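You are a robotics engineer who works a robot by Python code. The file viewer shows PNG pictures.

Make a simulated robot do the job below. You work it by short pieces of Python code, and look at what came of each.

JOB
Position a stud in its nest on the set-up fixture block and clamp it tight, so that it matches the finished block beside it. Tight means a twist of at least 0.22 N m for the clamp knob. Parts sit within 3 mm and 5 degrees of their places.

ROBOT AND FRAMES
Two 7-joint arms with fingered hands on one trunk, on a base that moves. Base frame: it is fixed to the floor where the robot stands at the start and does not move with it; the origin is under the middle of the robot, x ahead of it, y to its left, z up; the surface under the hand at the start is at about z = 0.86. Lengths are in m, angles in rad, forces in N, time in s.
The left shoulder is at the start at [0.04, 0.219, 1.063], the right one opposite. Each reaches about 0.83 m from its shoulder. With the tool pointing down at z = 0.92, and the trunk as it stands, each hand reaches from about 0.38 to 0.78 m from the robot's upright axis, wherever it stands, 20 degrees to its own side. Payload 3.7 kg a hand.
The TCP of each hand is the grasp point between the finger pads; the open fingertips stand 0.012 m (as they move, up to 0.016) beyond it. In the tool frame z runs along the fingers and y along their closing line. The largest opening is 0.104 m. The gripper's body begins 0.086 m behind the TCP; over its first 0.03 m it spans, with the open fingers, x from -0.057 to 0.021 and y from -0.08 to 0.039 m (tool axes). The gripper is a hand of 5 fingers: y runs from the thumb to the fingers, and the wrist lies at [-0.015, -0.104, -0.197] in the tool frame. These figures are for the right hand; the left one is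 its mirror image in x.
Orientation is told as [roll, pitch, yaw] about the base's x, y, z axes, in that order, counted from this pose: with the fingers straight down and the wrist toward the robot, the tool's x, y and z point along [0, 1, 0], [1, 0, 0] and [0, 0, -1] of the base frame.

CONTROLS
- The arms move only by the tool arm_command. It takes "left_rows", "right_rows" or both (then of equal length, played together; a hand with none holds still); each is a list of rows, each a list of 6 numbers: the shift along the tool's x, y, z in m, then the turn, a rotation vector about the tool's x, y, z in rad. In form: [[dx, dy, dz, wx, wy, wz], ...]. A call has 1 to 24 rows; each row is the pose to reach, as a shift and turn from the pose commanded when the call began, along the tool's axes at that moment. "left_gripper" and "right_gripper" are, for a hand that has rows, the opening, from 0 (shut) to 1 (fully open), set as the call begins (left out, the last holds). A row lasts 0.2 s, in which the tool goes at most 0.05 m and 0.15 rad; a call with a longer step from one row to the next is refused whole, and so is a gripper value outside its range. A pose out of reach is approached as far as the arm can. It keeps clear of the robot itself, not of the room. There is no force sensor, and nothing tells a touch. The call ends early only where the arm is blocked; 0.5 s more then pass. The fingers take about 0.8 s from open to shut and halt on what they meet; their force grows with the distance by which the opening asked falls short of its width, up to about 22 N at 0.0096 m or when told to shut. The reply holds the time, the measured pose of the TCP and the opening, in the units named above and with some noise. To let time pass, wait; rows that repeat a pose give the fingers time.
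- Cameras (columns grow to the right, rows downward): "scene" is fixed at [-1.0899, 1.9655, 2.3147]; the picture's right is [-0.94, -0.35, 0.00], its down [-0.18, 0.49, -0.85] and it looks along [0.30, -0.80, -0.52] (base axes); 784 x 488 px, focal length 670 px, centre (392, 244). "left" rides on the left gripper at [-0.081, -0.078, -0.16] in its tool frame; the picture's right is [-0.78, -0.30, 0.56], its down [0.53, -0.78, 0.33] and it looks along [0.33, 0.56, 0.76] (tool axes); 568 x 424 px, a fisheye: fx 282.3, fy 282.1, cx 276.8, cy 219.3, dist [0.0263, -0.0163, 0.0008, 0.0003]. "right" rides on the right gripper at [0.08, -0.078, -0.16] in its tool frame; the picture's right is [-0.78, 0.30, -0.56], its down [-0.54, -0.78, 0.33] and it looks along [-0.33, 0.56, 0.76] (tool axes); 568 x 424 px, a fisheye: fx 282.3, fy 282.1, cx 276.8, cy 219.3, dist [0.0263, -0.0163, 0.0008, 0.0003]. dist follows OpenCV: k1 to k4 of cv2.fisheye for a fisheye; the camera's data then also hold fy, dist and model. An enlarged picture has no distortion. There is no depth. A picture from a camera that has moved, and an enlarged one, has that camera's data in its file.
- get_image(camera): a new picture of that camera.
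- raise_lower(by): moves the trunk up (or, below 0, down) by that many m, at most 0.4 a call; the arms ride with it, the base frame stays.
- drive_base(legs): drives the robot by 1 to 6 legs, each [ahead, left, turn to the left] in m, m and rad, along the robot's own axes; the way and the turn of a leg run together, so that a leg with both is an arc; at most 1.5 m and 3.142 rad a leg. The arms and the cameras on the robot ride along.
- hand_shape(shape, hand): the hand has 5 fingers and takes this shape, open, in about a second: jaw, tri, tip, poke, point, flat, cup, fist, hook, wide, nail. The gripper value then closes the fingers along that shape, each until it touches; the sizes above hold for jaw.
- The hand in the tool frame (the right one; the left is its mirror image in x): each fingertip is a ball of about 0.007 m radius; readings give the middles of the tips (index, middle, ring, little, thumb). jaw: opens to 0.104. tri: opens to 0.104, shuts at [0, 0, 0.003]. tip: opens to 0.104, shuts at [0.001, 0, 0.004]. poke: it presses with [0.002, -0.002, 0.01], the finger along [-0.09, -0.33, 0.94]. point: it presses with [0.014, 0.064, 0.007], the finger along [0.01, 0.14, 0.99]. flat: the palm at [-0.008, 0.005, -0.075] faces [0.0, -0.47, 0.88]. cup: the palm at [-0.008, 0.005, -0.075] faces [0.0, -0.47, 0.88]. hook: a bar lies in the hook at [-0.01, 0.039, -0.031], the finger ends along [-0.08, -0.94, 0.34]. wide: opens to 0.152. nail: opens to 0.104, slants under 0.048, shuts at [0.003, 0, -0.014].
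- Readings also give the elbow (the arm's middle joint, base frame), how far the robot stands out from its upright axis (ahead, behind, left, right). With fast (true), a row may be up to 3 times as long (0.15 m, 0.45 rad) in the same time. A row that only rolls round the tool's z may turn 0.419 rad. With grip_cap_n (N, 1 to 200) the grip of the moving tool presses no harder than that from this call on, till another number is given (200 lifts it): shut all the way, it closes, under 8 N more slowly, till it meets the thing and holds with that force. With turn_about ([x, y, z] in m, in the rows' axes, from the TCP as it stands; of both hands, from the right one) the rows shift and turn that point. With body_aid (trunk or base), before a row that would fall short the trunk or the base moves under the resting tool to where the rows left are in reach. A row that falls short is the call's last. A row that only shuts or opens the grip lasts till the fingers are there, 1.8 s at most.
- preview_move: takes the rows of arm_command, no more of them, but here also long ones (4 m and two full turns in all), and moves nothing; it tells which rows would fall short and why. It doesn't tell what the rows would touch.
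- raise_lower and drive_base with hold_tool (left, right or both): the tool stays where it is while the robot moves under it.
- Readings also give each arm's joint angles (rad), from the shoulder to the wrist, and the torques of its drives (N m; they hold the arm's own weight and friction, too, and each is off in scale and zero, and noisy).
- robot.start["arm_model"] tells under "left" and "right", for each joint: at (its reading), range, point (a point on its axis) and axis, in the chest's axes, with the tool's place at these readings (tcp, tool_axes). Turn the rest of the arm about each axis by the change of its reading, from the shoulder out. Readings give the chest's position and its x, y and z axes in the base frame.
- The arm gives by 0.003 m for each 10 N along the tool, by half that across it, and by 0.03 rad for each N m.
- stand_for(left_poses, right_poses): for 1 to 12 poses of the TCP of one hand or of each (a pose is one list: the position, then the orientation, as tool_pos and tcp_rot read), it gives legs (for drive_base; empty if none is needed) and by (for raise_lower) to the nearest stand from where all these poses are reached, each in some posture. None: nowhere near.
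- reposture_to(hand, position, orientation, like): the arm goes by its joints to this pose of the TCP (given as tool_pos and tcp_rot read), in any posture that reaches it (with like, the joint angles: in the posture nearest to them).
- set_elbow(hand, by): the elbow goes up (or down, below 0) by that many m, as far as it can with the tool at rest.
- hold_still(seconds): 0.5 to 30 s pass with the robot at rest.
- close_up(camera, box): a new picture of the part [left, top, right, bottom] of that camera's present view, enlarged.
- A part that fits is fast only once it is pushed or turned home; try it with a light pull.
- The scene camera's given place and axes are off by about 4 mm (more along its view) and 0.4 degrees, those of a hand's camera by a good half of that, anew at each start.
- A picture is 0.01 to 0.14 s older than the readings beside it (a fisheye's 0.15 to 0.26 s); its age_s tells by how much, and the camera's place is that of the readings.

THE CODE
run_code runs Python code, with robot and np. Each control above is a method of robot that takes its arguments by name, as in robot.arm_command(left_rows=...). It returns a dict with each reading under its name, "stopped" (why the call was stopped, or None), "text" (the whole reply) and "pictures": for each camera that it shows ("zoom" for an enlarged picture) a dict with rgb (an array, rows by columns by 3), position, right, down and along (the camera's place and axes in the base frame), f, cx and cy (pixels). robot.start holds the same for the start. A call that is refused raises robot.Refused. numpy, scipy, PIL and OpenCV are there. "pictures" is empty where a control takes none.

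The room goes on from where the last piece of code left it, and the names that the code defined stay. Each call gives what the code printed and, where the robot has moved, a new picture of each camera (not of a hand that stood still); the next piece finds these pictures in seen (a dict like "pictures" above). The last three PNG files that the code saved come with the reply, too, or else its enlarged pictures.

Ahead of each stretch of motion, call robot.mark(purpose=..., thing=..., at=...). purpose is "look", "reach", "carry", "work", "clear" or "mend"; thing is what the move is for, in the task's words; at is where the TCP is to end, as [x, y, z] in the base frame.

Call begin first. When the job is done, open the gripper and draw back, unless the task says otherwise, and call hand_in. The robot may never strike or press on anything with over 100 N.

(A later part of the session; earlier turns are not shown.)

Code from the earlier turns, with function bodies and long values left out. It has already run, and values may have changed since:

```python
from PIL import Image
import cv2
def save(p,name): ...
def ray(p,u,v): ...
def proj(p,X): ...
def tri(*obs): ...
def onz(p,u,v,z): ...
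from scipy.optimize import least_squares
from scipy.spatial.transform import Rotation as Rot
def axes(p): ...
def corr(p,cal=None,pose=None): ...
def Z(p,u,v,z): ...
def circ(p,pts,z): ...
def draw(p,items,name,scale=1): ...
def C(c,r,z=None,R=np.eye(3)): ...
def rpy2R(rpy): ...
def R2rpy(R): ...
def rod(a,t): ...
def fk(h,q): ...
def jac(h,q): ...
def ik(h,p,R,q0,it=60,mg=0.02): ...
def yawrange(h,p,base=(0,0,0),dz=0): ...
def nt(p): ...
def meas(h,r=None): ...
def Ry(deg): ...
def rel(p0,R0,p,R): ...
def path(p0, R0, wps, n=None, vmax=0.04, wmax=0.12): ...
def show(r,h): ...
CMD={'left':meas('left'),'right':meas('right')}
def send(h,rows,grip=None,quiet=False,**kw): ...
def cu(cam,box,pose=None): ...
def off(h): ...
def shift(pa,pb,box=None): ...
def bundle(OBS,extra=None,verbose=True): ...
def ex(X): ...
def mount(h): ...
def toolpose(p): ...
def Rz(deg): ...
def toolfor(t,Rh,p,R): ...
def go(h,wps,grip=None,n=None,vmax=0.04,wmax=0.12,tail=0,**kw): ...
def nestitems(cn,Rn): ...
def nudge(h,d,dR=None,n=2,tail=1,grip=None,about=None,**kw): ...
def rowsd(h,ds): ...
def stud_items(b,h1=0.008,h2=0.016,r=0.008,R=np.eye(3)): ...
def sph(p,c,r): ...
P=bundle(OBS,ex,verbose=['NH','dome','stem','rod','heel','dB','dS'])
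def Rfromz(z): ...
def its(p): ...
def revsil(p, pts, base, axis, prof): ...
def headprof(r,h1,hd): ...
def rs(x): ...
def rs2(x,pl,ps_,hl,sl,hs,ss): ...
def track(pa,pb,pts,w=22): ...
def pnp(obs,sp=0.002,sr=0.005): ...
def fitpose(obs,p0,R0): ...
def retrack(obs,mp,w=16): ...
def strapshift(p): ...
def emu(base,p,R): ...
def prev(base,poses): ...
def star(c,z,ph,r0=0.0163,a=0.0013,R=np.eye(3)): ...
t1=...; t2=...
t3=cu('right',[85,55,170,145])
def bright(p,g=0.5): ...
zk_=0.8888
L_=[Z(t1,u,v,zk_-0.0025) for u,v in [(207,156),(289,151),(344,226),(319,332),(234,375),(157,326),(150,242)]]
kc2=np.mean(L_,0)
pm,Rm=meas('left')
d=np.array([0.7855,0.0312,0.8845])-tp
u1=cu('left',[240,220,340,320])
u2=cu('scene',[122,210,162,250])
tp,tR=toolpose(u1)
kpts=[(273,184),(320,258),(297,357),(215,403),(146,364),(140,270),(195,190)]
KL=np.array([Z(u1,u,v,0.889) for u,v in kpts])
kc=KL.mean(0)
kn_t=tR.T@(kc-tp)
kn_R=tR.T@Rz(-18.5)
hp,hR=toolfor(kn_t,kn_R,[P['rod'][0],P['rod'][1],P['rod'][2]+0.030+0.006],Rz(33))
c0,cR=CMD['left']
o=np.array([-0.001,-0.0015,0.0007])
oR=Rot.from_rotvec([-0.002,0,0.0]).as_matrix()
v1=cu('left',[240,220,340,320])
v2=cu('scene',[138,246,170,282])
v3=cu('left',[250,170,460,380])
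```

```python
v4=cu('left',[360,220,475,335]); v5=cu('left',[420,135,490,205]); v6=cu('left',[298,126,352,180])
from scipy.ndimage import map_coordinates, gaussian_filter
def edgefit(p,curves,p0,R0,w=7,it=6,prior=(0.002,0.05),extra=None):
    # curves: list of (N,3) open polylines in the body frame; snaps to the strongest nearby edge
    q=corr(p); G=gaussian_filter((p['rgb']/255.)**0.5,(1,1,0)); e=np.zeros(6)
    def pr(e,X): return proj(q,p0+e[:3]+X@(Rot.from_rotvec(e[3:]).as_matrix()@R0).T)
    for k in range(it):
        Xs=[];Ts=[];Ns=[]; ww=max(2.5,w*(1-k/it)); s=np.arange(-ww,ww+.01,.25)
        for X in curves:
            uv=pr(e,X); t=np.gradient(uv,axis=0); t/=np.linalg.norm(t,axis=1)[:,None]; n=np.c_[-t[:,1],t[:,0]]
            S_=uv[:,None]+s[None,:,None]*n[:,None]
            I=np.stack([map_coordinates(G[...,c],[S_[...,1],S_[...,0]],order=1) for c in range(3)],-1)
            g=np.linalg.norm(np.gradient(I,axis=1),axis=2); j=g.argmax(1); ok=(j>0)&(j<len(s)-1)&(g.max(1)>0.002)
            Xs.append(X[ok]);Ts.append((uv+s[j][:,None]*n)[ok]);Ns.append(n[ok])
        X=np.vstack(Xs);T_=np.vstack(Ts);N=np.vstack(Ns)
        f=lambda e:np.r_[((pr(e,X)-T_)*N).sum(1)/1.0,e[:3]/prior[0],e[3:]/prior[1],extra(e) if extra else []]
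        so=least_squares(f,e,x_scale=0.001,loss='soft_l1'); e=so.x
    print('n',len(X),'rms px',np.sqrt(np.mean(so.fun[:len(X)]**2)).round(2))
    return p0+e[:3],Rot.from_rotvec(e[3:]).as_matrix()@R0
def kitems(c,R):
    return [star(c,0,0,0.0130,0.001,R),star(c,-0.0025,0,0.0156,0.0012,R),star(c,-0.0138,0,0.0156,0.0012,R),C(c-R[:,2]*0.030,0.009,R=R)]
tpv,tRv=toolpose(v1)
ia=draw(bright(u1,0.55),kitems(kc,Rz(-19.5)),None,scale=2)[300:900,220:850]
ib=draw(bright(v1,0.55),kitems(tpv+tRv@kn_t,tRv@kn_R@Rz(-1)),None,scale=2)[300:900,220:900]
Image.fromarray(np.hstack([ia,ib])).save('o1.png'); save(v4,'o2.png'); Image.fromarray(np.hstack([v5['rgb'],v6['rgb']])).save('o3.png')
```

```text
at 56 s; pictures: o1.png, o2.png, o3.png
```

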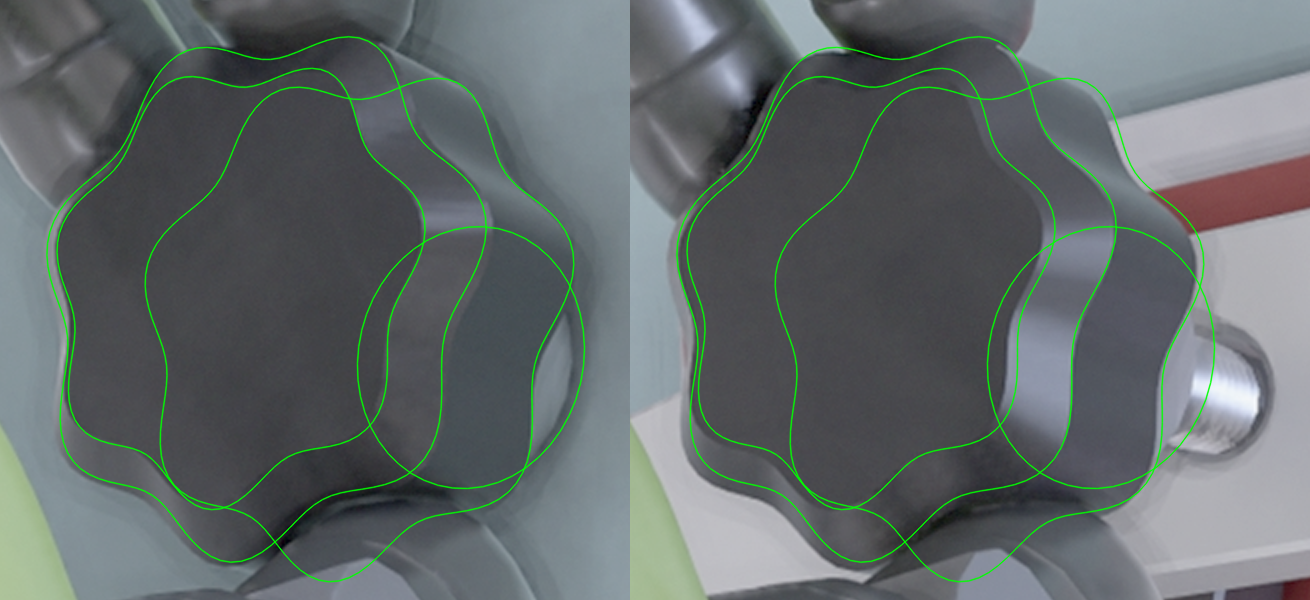

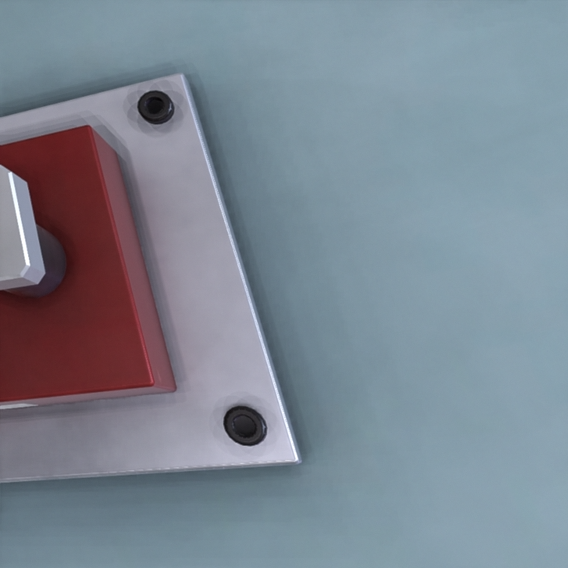

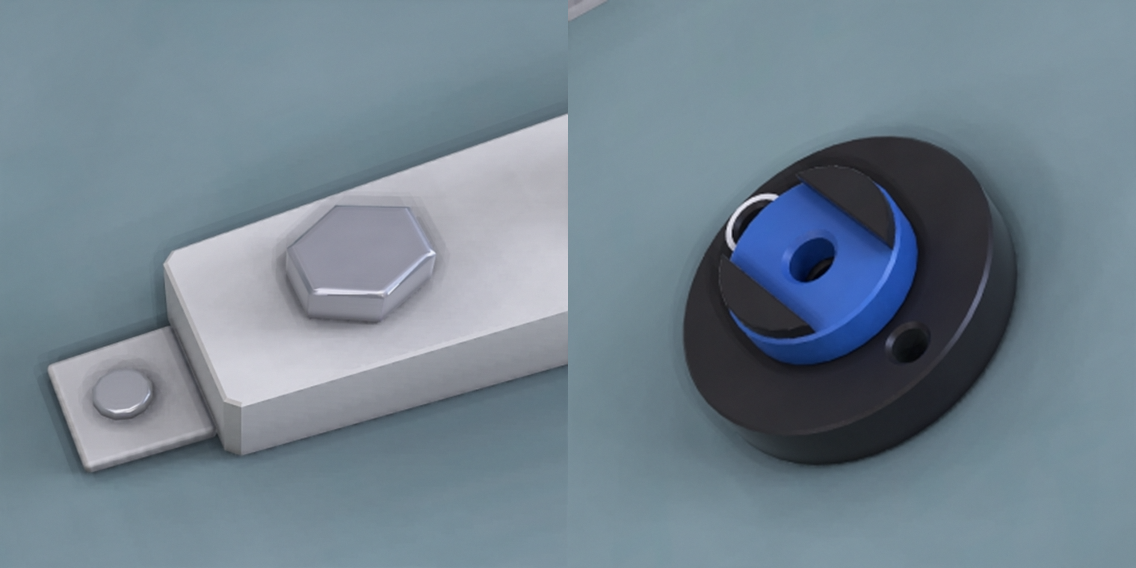

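```python
pnp([(v4,90,125,P['cFR']),(v4,152,385,P['cNR']),(v4,155,103,P['sFR']),(v4,245,424,P['sNR']),(v3,49,390,P['sNL']),(v5,360,247,P['hex']),(v5,122,389,P['rackS']),(v6,243,258,P['bHole']),(v6,339,343,P['bSmall']),(v3,219,241,np.r_[P['heel'][:2],0.9465])],sp=0.003)
def arc(z,r0,a,t0,t1):
    t=np.radians(np.arange(t0,t1,2.5)); rr=r0+a*np.cos(7*t); return np.c_[rr*np.cos(t),rr*np.sin(t),0*t+z]
# body x = lobe along the tool's y; the camera lies at about -134 deg
KC=[arc(0,0.0130,0.001,-200,-30),arc(0,0.0130,0.001,40,110),arc(-0.0027,0.0158,0.0011,-170,-55),arc(-0.0138,0.0156,0.0012,-150,-65),arc(-0.0027,0.0158,0.0011,55,150)]
pa,Ra=edgefit(u1,KC,kc,Rz(-19.5)); print(pa-kc,Rot.from_matrix(Ra).as_euler('xyz',degrees=True))
tpv,tRv=toolpose(v1); print(tpv,np.degrees(R2rpy(tRv)))
pb,Rb=edgefit(v1,KC,tpv+tRv@kn_t,tRv@kn_R@Rz(-1)); print(pb,Rot.from_matrix(Rb).as_euler('xyz',degrees=True))
tpu,tRu=toolpose(u1)
dRt=(tRv.T@Rb)@(tRu.T@Ra).T; dpt=tRv.T@(pb-tpv)-tRu.T@(pa-tpu); print('in-hand change',dpt*1000,np.degrees(Rot.from_matrix(dRt).as_rotvec()))
kR=tRv@dRt@kn_R; kp=tpv+tRv@(kn_t+dpt); kb=kp-kR[:,2]*0.030
print('axis',kR[:,2],'bottom err',(kb-P['rod'])*1000,'top err',(kp-P['rod'])*1000)
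it=kitems(kp,kR)[:3]+[C(kb,0.0082,R=kR),C(P['rod'],0.004),C(P['rod'],0.005,0.9465),[P['rod'],P['rod']+[0,0,0.036]]]
draw(bright(v1,0.6),it,'o1.png');draw(bright(v2,0.6),it,'o2.png')
```

```text
L55.8 [-1.6 -0.1  0.3 -0.8 -2.2  0.7] res mm [0.38 0.73 0.27 0.26 0.16 0.53 0.17 0.11 0.26 0.69]
n 194 rms px 0.97
[-0.00103722 -0.00053655  0.00186259] [ 8.33310123e-03  1.16330953e+00 -2.02060773e+01]
[0.46696161 0.31312993 0.98700035] [-0.05406644  0.0641397  32.92232067]
n 198 rms px 0.99
[0.46629773 0.31238929 0.99265503] [-0.6315836   0.48102827 32.22324075]
in-hand change [0.70307887 0.10632499 0.27472398] [-0.57558392 -0.3068308  -1.08573208]
axis [-0.01602814  0.00309654  0.99986675] bottom err [0.245564   1.54480159 5.52444273] top err [-0.2352801   1.6376979  35.52044512]
at 56 s; pictures: o1.png, o2.png
```

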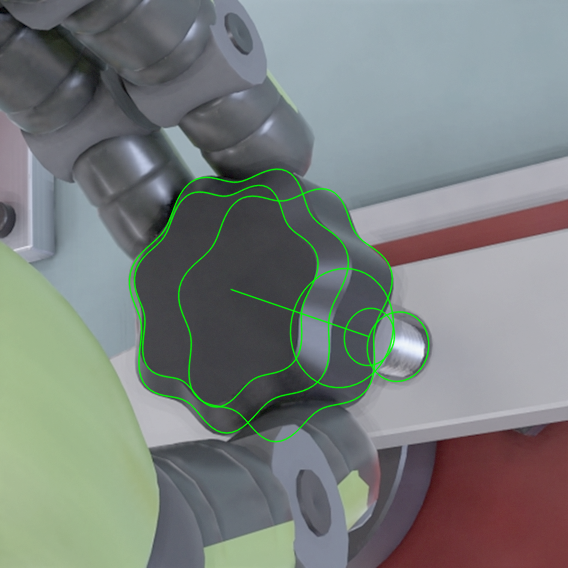

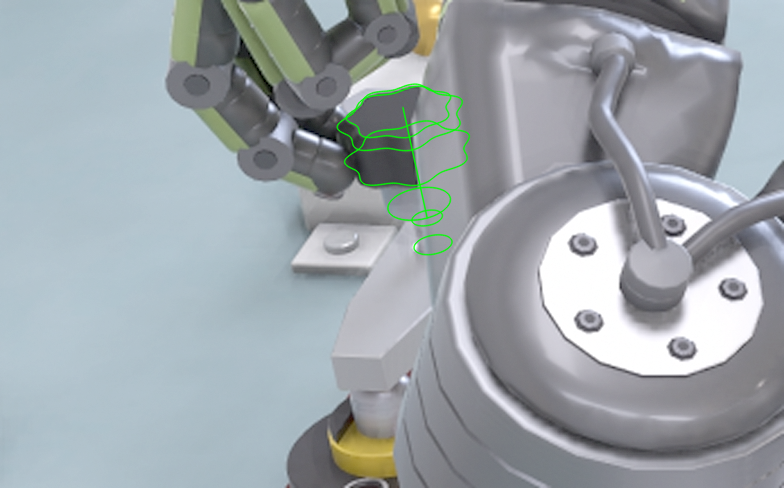

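```python
dR=Rot.from_rotvec(np.cross(kR[:,2],[0,0,1.])*0.6).as_matrix()
c0,cR=CMD['left']; about=c0+(kb-tpv)
tgt=about+dR@(c0-about)+np.array([-0.0002,-0.0015,0])
rows=[rel(c0,cR,tgt+[0,0,dz],dR@cR) for dz in (-0.002,-0.0045,-0.007,-0.0085,-0.0085)]
r=send('left',rows)
x1=cu('left',[240,220,340,320]); x2=cu('scene',[138,246,170,282]); x3=cu('left',[250,170,460,380]); x4=cu('left',[360,220,475,335]); x5=cu('left',[420,135,490,205]); x6=cu('left',[298,126,352,180])
vobs=[(v4,90,125,P['cFR']),(v4,152,385,P['cNR']),(v4,155,103,P['sFR']),(v4,245,424,P['sNR']),(v3,49,390,P['sNL']),(v5,122,389,P['rackS']),(v6,243,258,P['bHole']),(v6,339,343,P['bSmall']),(v3,219,241,np.r_[P['heel'][:2],0.9465])]
# make the features consistent with the hover view
vobs=[(p,u,v,Z(p,u,v,X[2])) for p,u,v,X in vobs]
pnp(retrack(vobs,{id(v4):x4,id(v3):x3,id(v5):x5,id(v6):x6}))
def knobpose(p,ph=0):
    tp_,tR_=toolpose(p); pb_,Rb_=edgefit(p,KC,tp_+tR_@(tRv.T@(pb-tpv)),tR_@tRv.T@Rb@Rz(ph))
    dRt=(tR_.T@Rb_)@(tRu.T@Ra).T; dpt=tR_.T@(pb_-tp_)-tRu.T@(pa-tpu)
    kR=tR_@dRt@kn_R; kp=tp_+tR_@(kn_t+dpt); kb=kp-kR[:,2]*0.030
    print('tool',tp_.round(4),'in-hand mm',(dpt*1000).round(2),'deg',np.degrees(Rot.from_matrix(dRt).as_rotvec()).round(1),'axis',kR[:,2].round(3),'bottom err',((kb-P['rod'])*1000).round(2))
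    return kp,kR
knobpose(x1)
save(bright(x1,0.6),'o1.png'); save(bright(x2,0.7),'o2.png')
```

```text
t 56.9 stopped None pos [0.4687, 0.3121, 0.9779] rpy deg [ 0.63  0.74 32.89] open 0.0259
 tips [[-0.0085, 0.0198, 0.0038], [0.0102, 0.0196, 0.0041], [0.0249, -0.0045, -0.0653], [0.037, -0.0056, -0.0713], [-0.0003, -0.0223, 0.0034]]
 q [1.854, 1.541, -1.36, 2.396, 1.281, -1.908, 1.464] tau [6.85, -2.04, 4.86, -2.07, -0.49, -0.01, -0.14] elbow [0.2383, 0.505, 1.0756]
 meas-cmd mm [ 0.8 -0.  -0.1] mrad [-0.6  2.2 -3.2]
lost 49 390 0.77
L56.9 [-1.2 -0.2  1.4 -2.6 -2.8 -0.2] res mm [0.07 0.02 0.04 0.03 0.04 0.04 0.02 0.03]
n 193 rms px 1.01
tool [0.467  0.3118 0.9785] in-hand mm [0.8  0.05 0.18] deg [-0.5 -2.  -1.2] axis [-0.017  0.025  1.   ] bottom err [ 0.23 -0.36 -2.84]
at 57 s; pictures: scene, left, o1.png, o2.png
```

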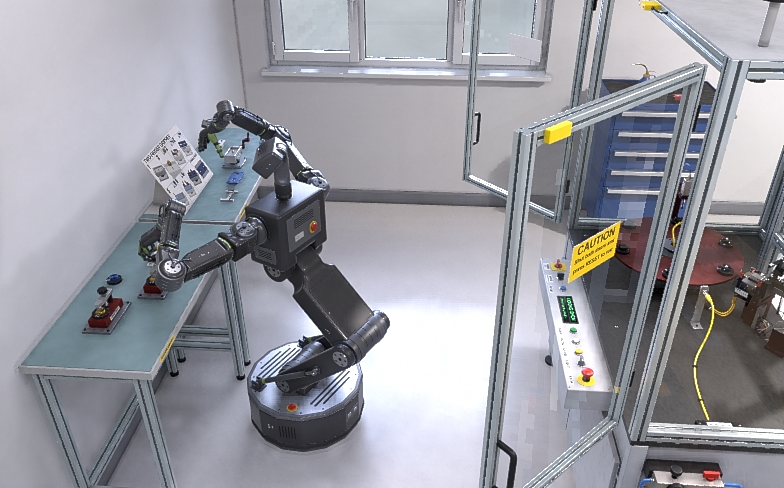

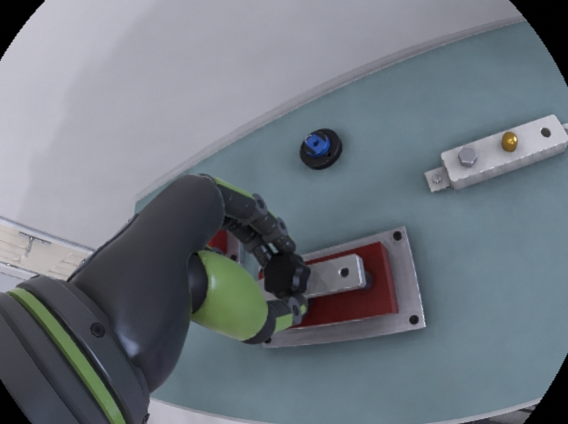

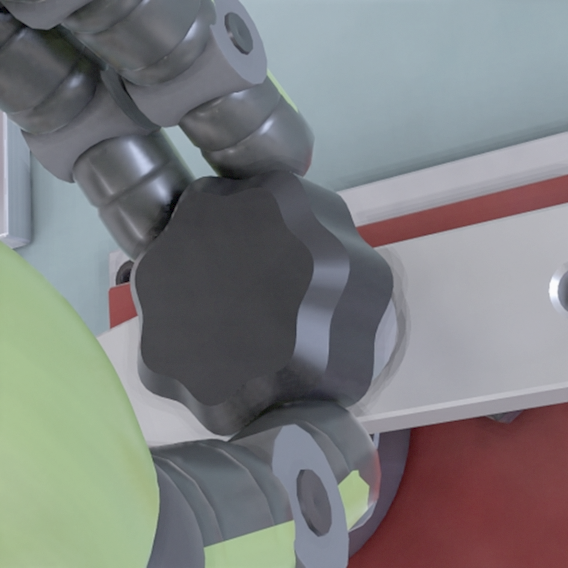

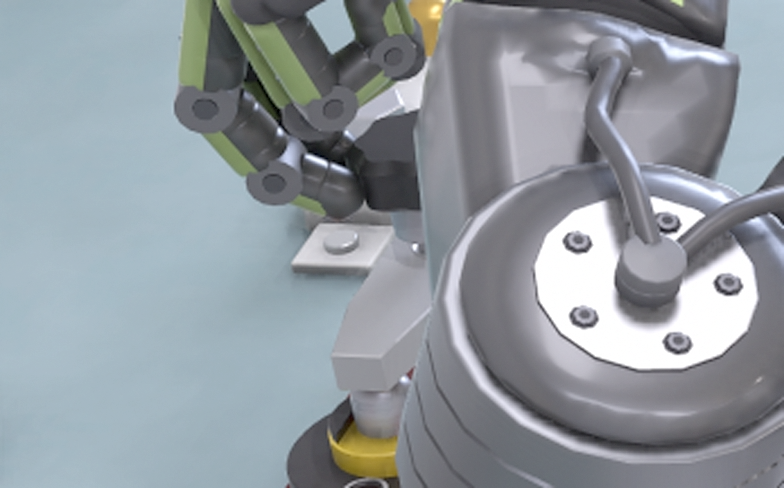

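```python
def views():
    x1=cu('left',[240,220,340,320]); x3=cu('left',[250,170,460,380]); x4=cu('left',[360,220,475,335]); x5=cu('left',[420,135,490,205]); x6=cu('left',[298,126,352,180])
    pnp(retrack(vobs,{id(v4):x4,id(v3):x3,id(v5):x5,id(v6):x6})); return x1
r=send('left',rowsd('left',[[0,0,-0.002],[0,0,-0.0035],[0,0,-0.0035]]))
y1=views(); kp,kR=knobpose(y1)
y2=cu('scene',[138,246,170,282])
save(bright(y1,0.6),'o1.png'); save(bright(y2,0.7),'o2.png')
```

```text
t 57.6 stopped None pos [0.4687, 0.3099, 0.9768] rpy deg [ 0.57  0.34 32.89] open 0.027
 tips [[-0.0081, 0.0194, 0.0038], [0.0102, 0.0196, 0.0041], [0.0249, -0.0045, -0.0653], [0.037, -0.0056, -0.0713], [0.0006, -0.0222, 0.0031]]
 q [1.848, 1.543, -1.361, 2.402, 1.272, -1.901, 1.47] tau [4.46, -1.78, 3.38, -1.76, -0.07, -0.18, -0.18] elbow [0.2345, 0.5064, 1.0777]
 meas-cmd mm [ 0.8 -2.2  2.3] mrad [ 2.4 -4.2 -3.2]
lost 49 390 0.64
L57.6 [-0.4  1.1  0.2 -0.2  0.6 -0.9] res mm [0.08 0.03 0.06 0.07 0.05 0.04 0.09 0.  ]
n 191 rms px 0.99
tool [0.4673 0.311  0.9766] in-hand mm [ 1.11 -0.29 -0.22] deg [-1.3 -1.4 -0.3] axis [-0.024  0.007  1.   ] bottom err [ 0.34 -0.59 -4.4 ]
at 58 s; pictures: scene, o1.png, o2.png
```

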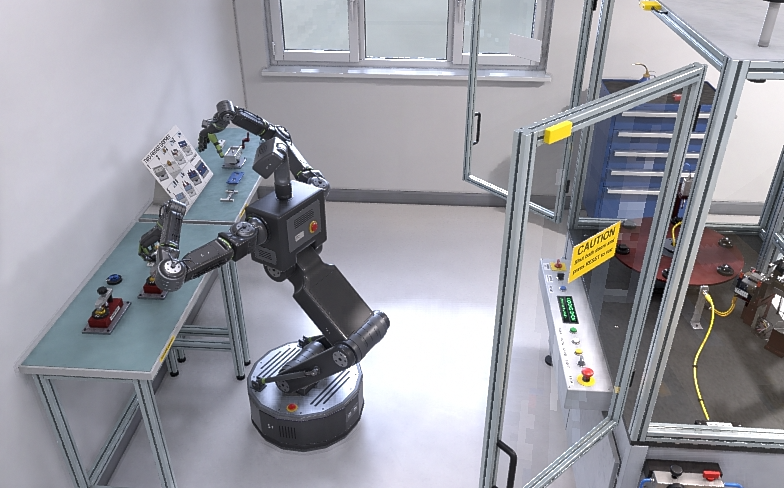

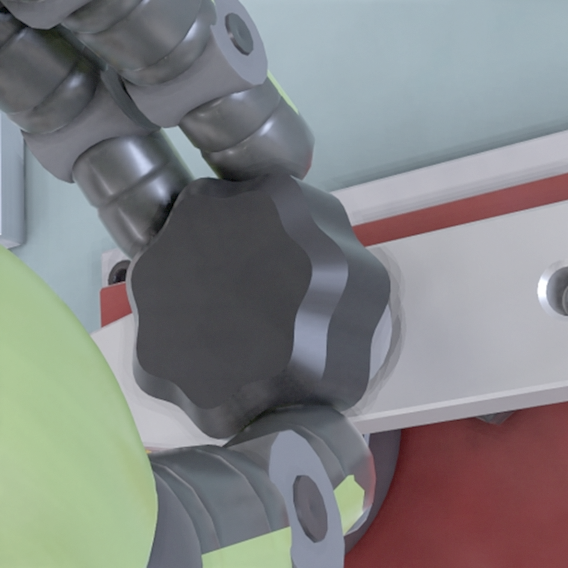

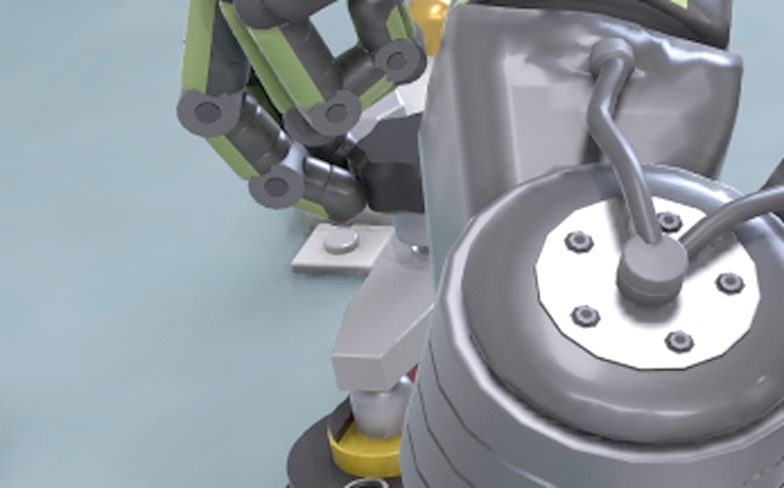

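```python
def rollrows(total,step=0.40):
    n=int(np.ceil(abs(total)/step+0.9))
    w=np.ones(n); w[0]=0.55; w[-1]=0.55
    return [[0,0,0,0,0,float(a)] for a in total*np.cumsum(w)/w.sum()]
LOBE=2*np.pi/7
print(robot.preview_move(left_rows=rollrows(3*LOBE,0.3)+[[0,0,0,0,0,3.1]])['text'])
robot.mark(purpose='work',thing='clamp knob',at=[0.467,0.312,0.975])
r=send('left',rollrows(3*LOBE,0.3)); print([l for l in r['text'].split('\n') if 'allow' in l or 'short' in l or 'chest pos' in l])
aa1=cu('left',[240,220,340,320]); aa2=cu('scene',[138,246,170,282])
save(bright(aa1,0.6),'o1.png'); save(bright(aa2,0.7),'o2.png')
```

```text
every row is in reach
left fingertips at the last pose, as now bent (base frame): [[0.447, 0.306, 0.971], [0.458, 0.292, 0.971], [0.487, 0.293, 1.039], [0.494, 0.283, 1.045], [0.486, 0.323, 0.971]]
t 60.0 stopped None pos [0.4668, 0.3112, 0.9768] rpy deg [  -0.63   -0.63 -121.3 ] open 0.0271
 tips [[-0.0085, 0.0203, 0.004], [0.0102, 0.0196, 0.0041], [0.0249, -0.0045, -0.0653], [0.037, -0.0056, -0.0713], [0.0018, -0.0207, 0.0019]]
 q [1.862, 1.417, -1.564, 1.642, 2.327, -1.874, -1.47] tau [8.68, -3.85, 4.87, -0.71, 0.6, -0.25, -0.09] elbow [0.271, 0.4927, 1.087]
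 meas-cmd mm [-1.1 -0.9  2.3] mrad [-6.4  0.4 -1.4]
["left joints allow a turn about the tool's z of: [1.222, -2.793]", 'chest position: [0.0671, -0.0044, 1.0681]']
at 60 s; pictures: scene, left, o1.png, o2.png
```

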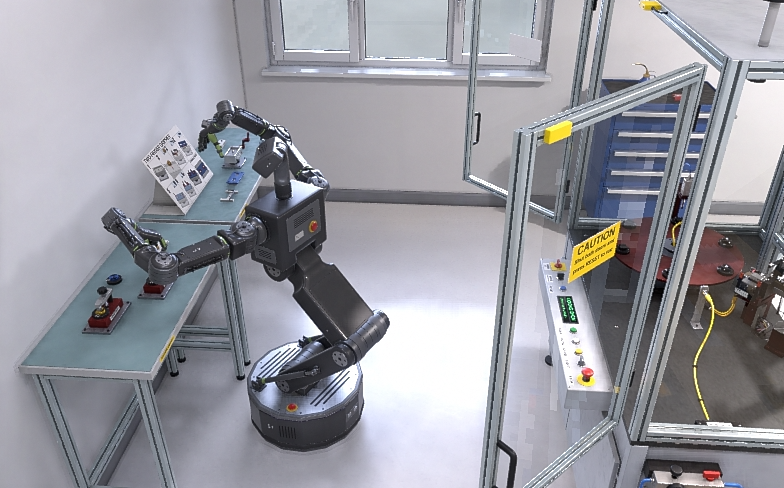

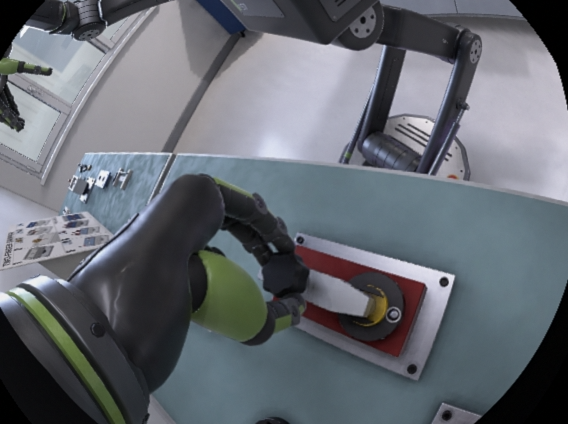

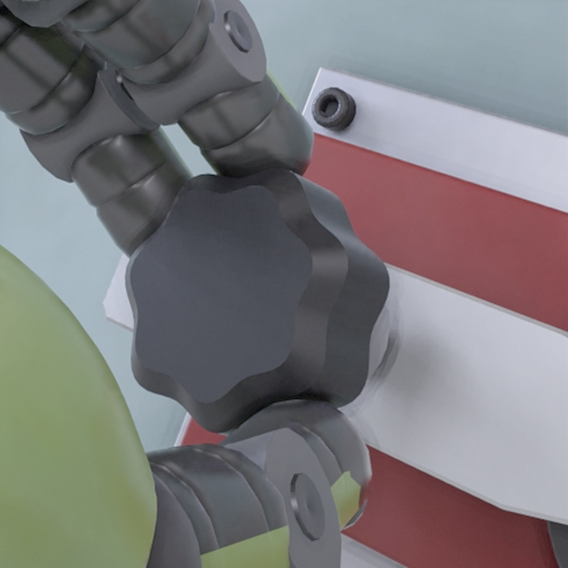

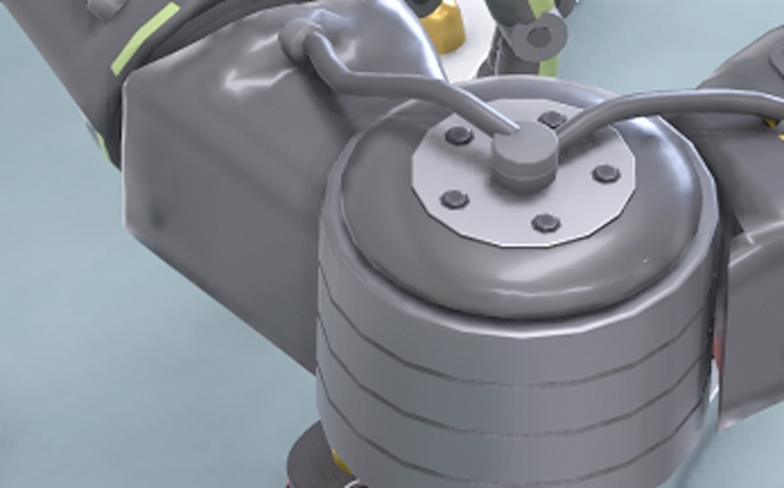

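```python
ab1=cu('left',[330,255,470,395]); ab2=cu('left',[280,222,340,282])
print('cmd axis',CMD['left'][1][:,2],CMD['left'][0])
print(robot.preview_move(left_rows=rollrows(-4*LOBE))['text'])
print(robot.preview_move(left_rows=[[0,0,0,0,0,-a] for a in np.arange(0.4,4.6,0.4)])['text'])
```

```text
cmd axis [-0.01469264  0.0027097  -0.99988839] [0.46793638 0.31210874 0.97450363]
every row is in reach
left fingertips at the last pose, as now bent (base frame): [[0.477, 0.33, 0.971], [0.459, 0.331, 0.971], [0.443, 0.308, 1.04], [0.431, 0.309, 1.046], [0.465, 0.29, 0.973]]
every row is in reach
left fingertips at the last pose, as now bent (base frame): [[0.461, 0.331, 0.971], [0.448, 0.319, 0.971], [0.453, 0.291, 1.04], [0.444, 0.283, 1.046], [0.481, 0.294, 0.972]]
at 60 s; pictures: scene, 193_zoom.png, 194_zoom.png
```

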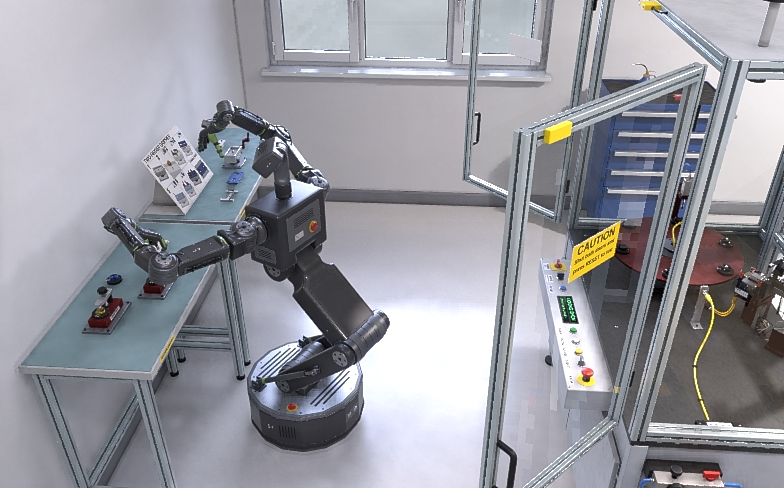

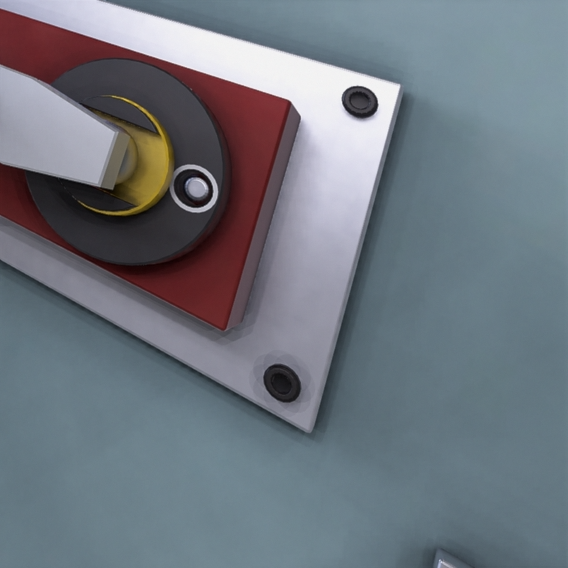

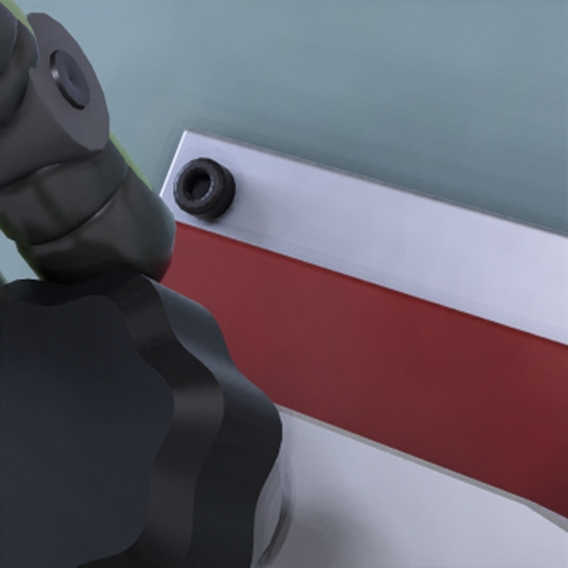

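```python
def yawof(R): return np.degrees(R2rpy(R)[2])
def backswing(total,p_new=None,level=False,grip=0.45):
    c0,cR=CMD['left']; p_new=c0 if p_new is None else np.array(p_new); R1=Ry(yawof(cR)) if level else cR
    rows=[rel(c0,cR,p_new,R1)]
    if not level and np.allclose(p_new,c0): rows=[[0.]*6]
    for rw in rollrows(-total): rows.append(rel(c0,cR,p_new,R1@Rot.from_rotvec(rw[3:]).as_matrix()))
    return send('left',rows,grip=grip)
r=backswing(4*LOBE,[0.4675,0.3127,0.9745],level=True)
print([l for l in r['text'].split('\n') if 'allow' in l or 'short' in l or 'chest pos' in l])
ac1=cu('left',[240,220,340,320]); ac2=cu('scene',[138,246,170,282])
save(bright(ac1,0.6),'o1.png'); save(bright(ac2,0.7),'o2.png')
```

```text
t 63.9 stopped None pos [0.4663, 0.3109, 0.9746] rpy deg [6.000e-02 0.000e+00 8.463e+01] open 0.0475
 tips [[-0.0092, 0.0311, 0.0041], [0.009, 0.031, 0.0038], [0.0251, -0.0074, -0.0552], [0.0359, -0.0078, -0.0622], [0.0, -0.0321, 0.0026]]
 q [2.637, 1.119, -2.407, 2.208, 1.618, -2.016, 2.492] tau [9.8, -11.07, 4.92, -2.2, -0.11, -0.57, -0.05] elbow [0.2873, 0.4566, 1.1913]
 meas-cmd mm [-1.2 -1.8  0.1] mrad [0.1 1.  2.2]
["left joints allow a turn about the tool's z of: [5.236, -0.698]", 'chest position: [0.0661, -0.0065, 1.0662]']
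at 64 s; pictures: scene, left, o1.png, o2.png
```

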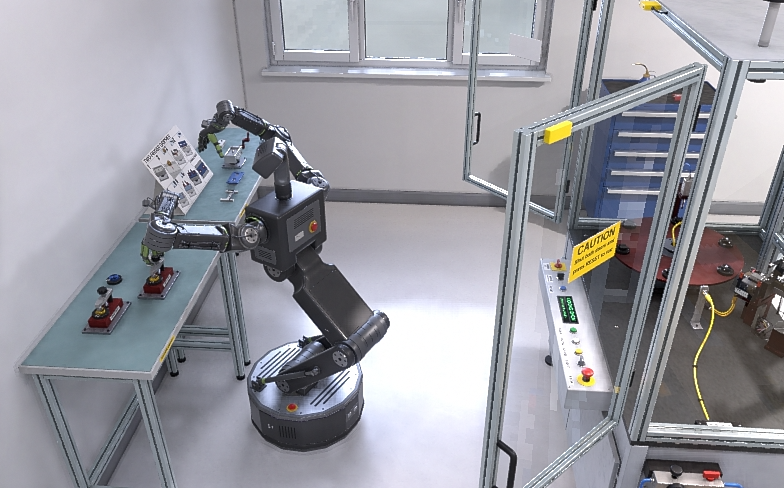

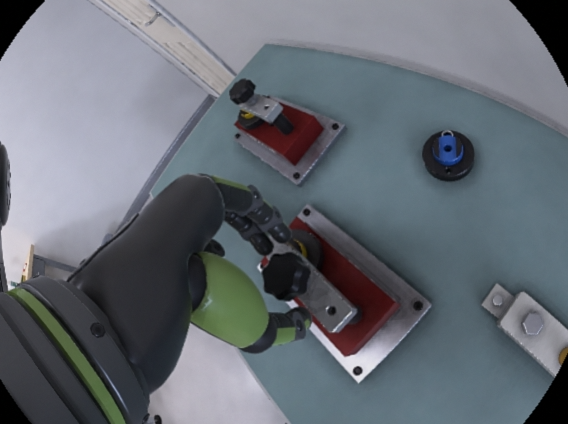

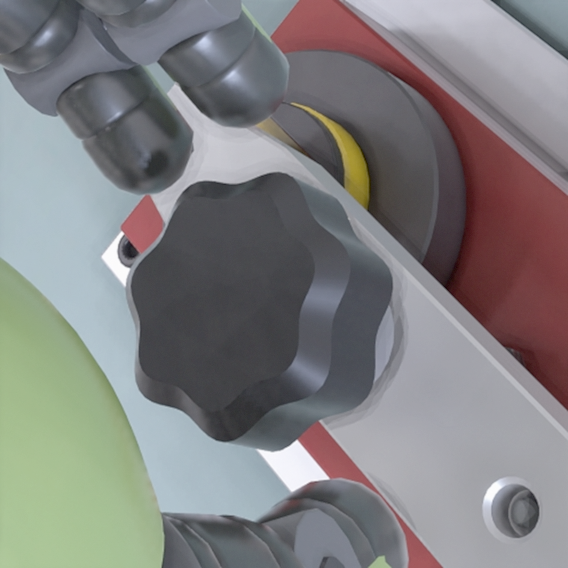

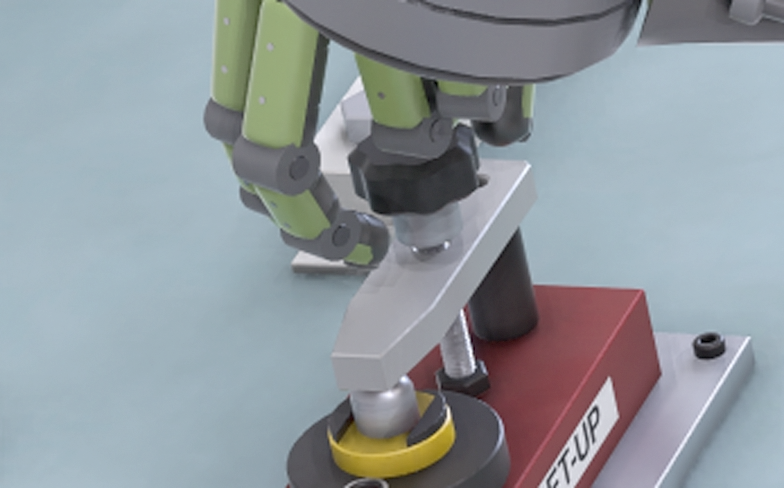

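```python
def stroke(total,step=0.40,grip=0.0,cap=14):
    return send('left',[[0.]*6]+rollrows(total,step),grip=grip,grip_cap_n=cap)
def phase(p,ph=0):
    tp_,tR_=toolpose(p); pb_,Rb_=edgefit(p,KC,tp_+tR_@(tRv.T@(pb-tpv)),tR_@tRv.T@Rb@Rz(ph),w=10,it=8,prior=(0.002,0.08))
    dRt=(tR_.T@Rb_)@(tRu.T@Ra).T; dpt=tR_.T@(pb_-tp_)-tRu.T@(pa-tpu)
    print('in-hand mm',((kn_t+dpt)*1000).round(2),'deg',np.degrees(Rot.from_matrix(dRt).as_rotvec()).round(1)); return np.degrees(Rot.from_matrix(dRt).as_rotvec())[2]
phase(ac1)
r=stroke(4*LOBE)
ad1=cu('left',[240,220,340,320]); ph=phase(ad1)
if abs(ph)<6:
    r=backswing(4*LOBE,CMD['left'][0]+[0.0003,0.0003,-0.0007])
    ae1=cu('left',[240,220,340,320]); phase(ae1); ae2=cu('scene',[138,246,170,282])
    print('knob shift in scene px',shift(ac2,ae2,[385,185,470,240]))
    save(bright(ad1,0.6),'o1.png');save(bright(ae1,0.6),'o2.png'); save(bright(ae2,0.7),'o3.png')
```

```text
n 201 rms px 0.99
in-hand mm [ 0.13 -1.37 -5.52] deg [-0.4 -0.7 -3.1]
t 67.5 stopped None pos [0.4678, 0.3086, 0.974] rpy deg [   0.4    -0.29 -121.3 ] open 0.0249
 tips [[-0.0096, 0.0188, 0.0039], [0.0098, 0.0179, 0.0038], [0.0252, -0.0041, -0.0667], [0.0377, -0.006, -0.0699], [-0.0006, -0.0221, 0.0035]]
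 q [2.388, 1.398, -2.161, 1.655, 2.382, -1.799, -1.541] tau [10.02, -11.46, 5.7, -1.42, 0.36, -0.7, 0.01] elbow [0.2651, 0.4943, 1.1087]
 meas-cmd mm [ 0.3 -4.1 -0.5] mrad [-7.9 -3.4 -1.4]
n 197 rms px 0.92
in-hand mm [ 0.02 -0.72 -5.27] deg [-0.5 -1.1 -4.5]
t 71.3 stopped None pos [0.4663, 0.312, 0.9738] rpy deg [-6.000e-02  0.000e+00  8.468e+01] open 0.047
 tips [[-0.0094, 0.0308, 0.004], [0.0087, 0.0305, 0.0037], [0.0247, -0.0072, -0.0554], [0.0374, -0.0084, -0.062], [0.0003, -0.0307, 0.0033]]
 q [2.639, 1.122, -2.407, 2.208, 1.613, -2.014, 2.487] tau [9.48, -10.88, 5.1, -1.94, -0.14, -0.51, -0.07] elbow [0.2869, 0.4591, 1.1895]
 meas-cmd mm [-1.5 -1.   0. ] mrad [-0.1 -1.   3.2]
n 197 rms px 0.99
in-hand mm [ 1.13 -1.91 -5.36] deg [-0.4 -0.4 -4.2]
knob shift in scene px [1.7543594 1.9563658]
at 71 s; pictures: scene, o1.png, o2.png, o3.png
```

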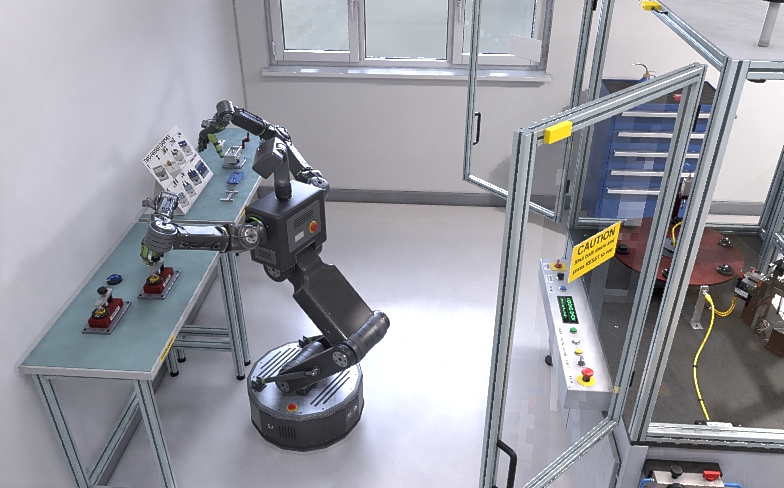

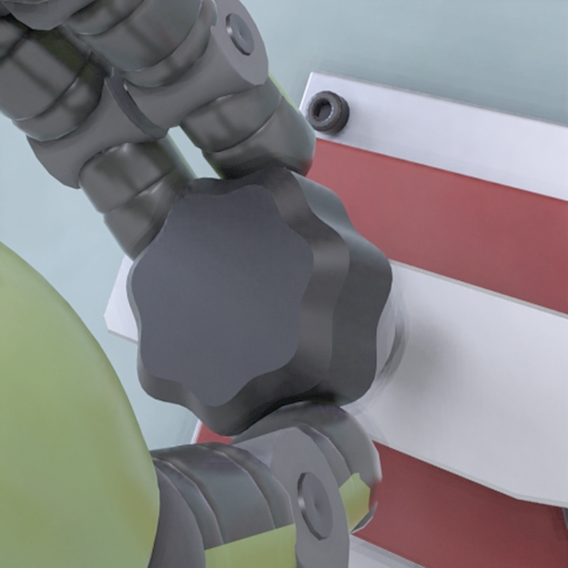

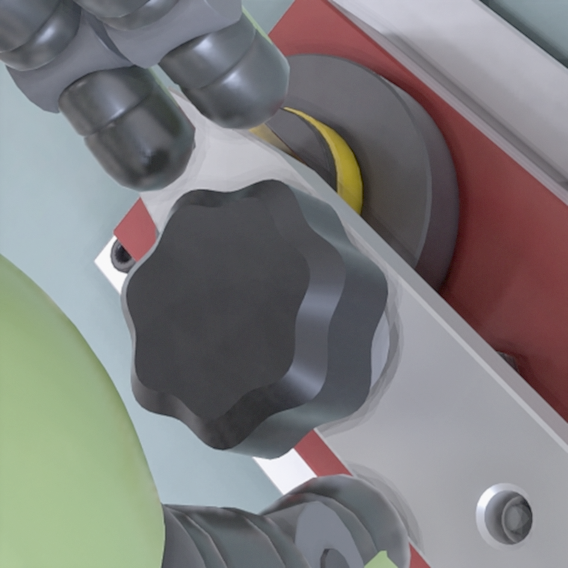

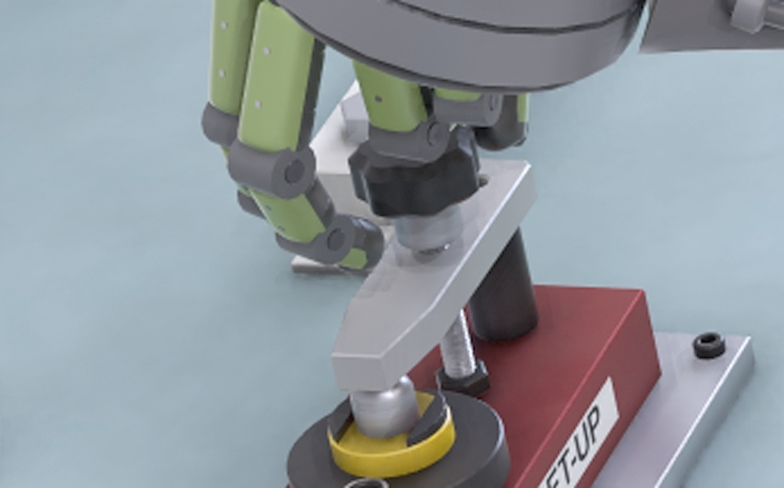

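```python
SC=[ac2,ae2]
def backswing(total,p_new=None,level=False,grip=0.45,quiet=False):
    c0,cR=CMD['left']; p_new=c0 if p_new is None else np.array(p_new); R1=Ry(yawof(cR)) if level else cR
    rows=[rel(c0,cR,p_new,R1)]
    for rw in rollrows(-total): rows.append(rel(c0,cR,p_new,R1@Rot.from_rotvec(rw[3:]).as_matrix()))
    return send('left',rows,grip=grip,quiet=quiet)
for k in range(3):
    r=stroke(4*LOBE)
    p_=cu('left',[240,220,340,320]); ph=phase(p_)
    if abs(ph+4.5)>5 or r['stopped']: print('phase changed'); break
    d=np.array([-0.0005,-0.0015,-0.0006]) if k==0 else np.array([0,0,-0.0006])
    r=backswing(4*LOBE,CMD['left'][0]+d)
    pe=cu('left',[240,220,340,320]); phase(pe); ps_=cu('scene',[138,246,170,282]); SC.append(ps_)
    print('knob shift in scene px',shift(ac2,ps_,[395,190,470,228]))
save(bright(p_,0.6),'o1.png');save(bright(pe,0.6),'o2.png')
Image.fromarray(np.hstack([cv2.resize(bright(s,0.7)['rgb'][160:290,360:500],None,fx=2.2,fy=2.2,interpolation=cv2.INTER_CUBIC) for s in SC])).save('o3.png')
```

```text
t 74.6 stopped None pos [0.4669, 0.3095, 0.9741] rpy deg [ 1.7000e-01 -1.1000e-01 -1.2118e+02] open 0.0238
 tips [[-0.0082, 0.0192, 0.0038], [0.0092, 0.018, 0.0051], [0.0247, -0.0052, -0.066], [0.0365, -0.0046, -0.0702], [0.0014, -0.022, 0.0035]]
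 q [2.36, 1.401, -2.122, 1.656, 2.377, -1.806, -1.529] tau [10.74, -11.39, 6.34, -2.04, 0.19, -0.61, -0.04] elbow [0.2657, 0.493, 1.1081]
 meas-cmd mm [-0.9 -3.5  0.3] mrad [-3.3 -1.5  0.6]
n 197 rms px 0.93
in-hand mm [ 0.78 -0.99 -5.31] deg [-0.5 -0.9 -6.6]
t 77.2 stopped None pos [0.4674, 0.3097, 0.9738] rpy deg [ 0.    0.17 84.86] open 0.047
 tips [[-0.0087, 0.0309, 0.0037], [0.009, 0.0311, 0.0034], [0.0245, -0.0069, -0.055], [0.0362, -0.0086, -0.0626], [0.0, -0.0313, 0.0025]]
 q [2.62, 1.121, -2.388, 2.203, 1.616, -2.019, 2.496] tau [10.17, -10.47, 4.92, -1.79, -0.15, -0.62, -0.04] elbow [0.2899, 0.456, 1.1905]
 meas-cmd mm [ 0.1 -1.8  0.6] mrad [-3.   0.3  6.2]
n 195 rms px 0.94
in-hand mm [ 0.54 -0.22 -5.99] deg [ -0.6  -0.4 -12.6]
knob shift in scene px [0.9859326 3.7774644]
t 80.5 stopped None pos [0.4659, 0.3091, 0.9735] rpy deg [-1.1000e-01 -2.9000e-01 -1.2135e+02] open 0.0259
 tips [[-0.0081, 0.0174, 0.0038], [0.0089, 0.0195, 0.004], [0.0255, -0.0039, -0.0657], [0.0369, -0.006, -0.0699], [0.0001, -0.0231, 0.0033]]
 q [2.332, 1.405, -2.103, 1.663, 2.37, -1.803, -1.531] tau [10.6, -11.42, 6.3, -1.06, 0.99, -0.57, -0.02] elbow [0.2644, 0.4905, 1.1072]
 meas-cmd mm [-1.4 -2.4  0.3] mrad [-3.2  4.3 -2.4]
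n 198 rms px 0.93
in-hand mm [ 0.8  -1.01 -5.41] deg [-0.7 -0.5 -9.4]
t 84.2 stopped None pos [0.4668, 0.3111, 0.9732] rpy deg [-0.11  0.   84.74] open 0.0474
 tips [[-0.0089, 0.0311, 0.0046], [0.0088, 0.0314, 0.0045], [0.0254, -0.0072, -0.0548], [0.0367, -0.008, -0.0616], [-0.0003, -0.0313, 0.0037]]
 q [2.634, 1.115, -2.407, 2.21, 1.618, -2.009, 2.499] tau [11.08, -9.68, 4.99, -1.96, -0.15, -0.63, -0.13] elbow [0.289, 0.456, 1.1899]
 meas-cmd mm [-0.5 -0.4  0.6] mrad [-0.2 -2.   4.2]
n 191 rms px 0.93
in-hand mm [ 0.5   0.35 -6.04] deg [-0.4 -0.3 -9.7]
knob shift in scene px [2.057647  5.9326606]
t 87.9 stopped None pos [0.467, 0.3104, 0.9722] rpy deg [ 1.1000e-01 -2.9000e-01 -1.2135e+02] open 0.0258
 tips [[-0.0089, 0.0192, 0.0046], [0.009, 0.019, 0.0025], [0.0254, -0.0038, -0.0653], [0.0367, -0.0045, -0.0701], [0.0005, -0.0226, 0.0031]]
 q [2.374, 1.401, -2.15, 1.66, 2.377, -1.798, -1.539] tau [11.46, -10.45, 6.53, -0.91, 0.82, -0.67, 0.07] elbow [0.2621, 0.4943, 1.1104]
 meas-cmd mm [-0.3 -1.1 -0.4] mrad [-5.3  0.9 -2.4]
n 197 rms px 0.97
in-hand mm [ 0.41 -0.9  -5.25] deg [-0.3 -0.6 -7.3]
t 91.5 stopped None pos [0.4666, 0.3109, 0.9725] rpy deg [ 0.17  0.17 84.68] open 0.0467
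 tips [[-0.0086, 0.0308, 0.004], [0.0082, 0.0309, 0.0042], [0.0251, -0.0069, -0.0561], [0.0371, -0.008, -0.0623], [-0.0002, -0.0319, 0.0035]]
 q [2.62, 1.121, -2.395, 2.206, 1.616, -2.014, 2.498] tau [9.24, -10.28, 5.2, -1.89, -0.13, -0.48, -0.04] elbow [0.2888, 0.4562, 1.1899]
 meas-cmd mm [-0.7 -0.6  0.5] mrad [-2.7  3.3  3.2]
n 191 rms px 0.92
in-hand mm [ 0.81  0.45 -5.03] deg [-0.4 -0.4 -8.9]
knob shift in scene px [1.5024345 8.283639 ]
at 92 s; pictures: scene, o1.png, o2.png, o3.png
```

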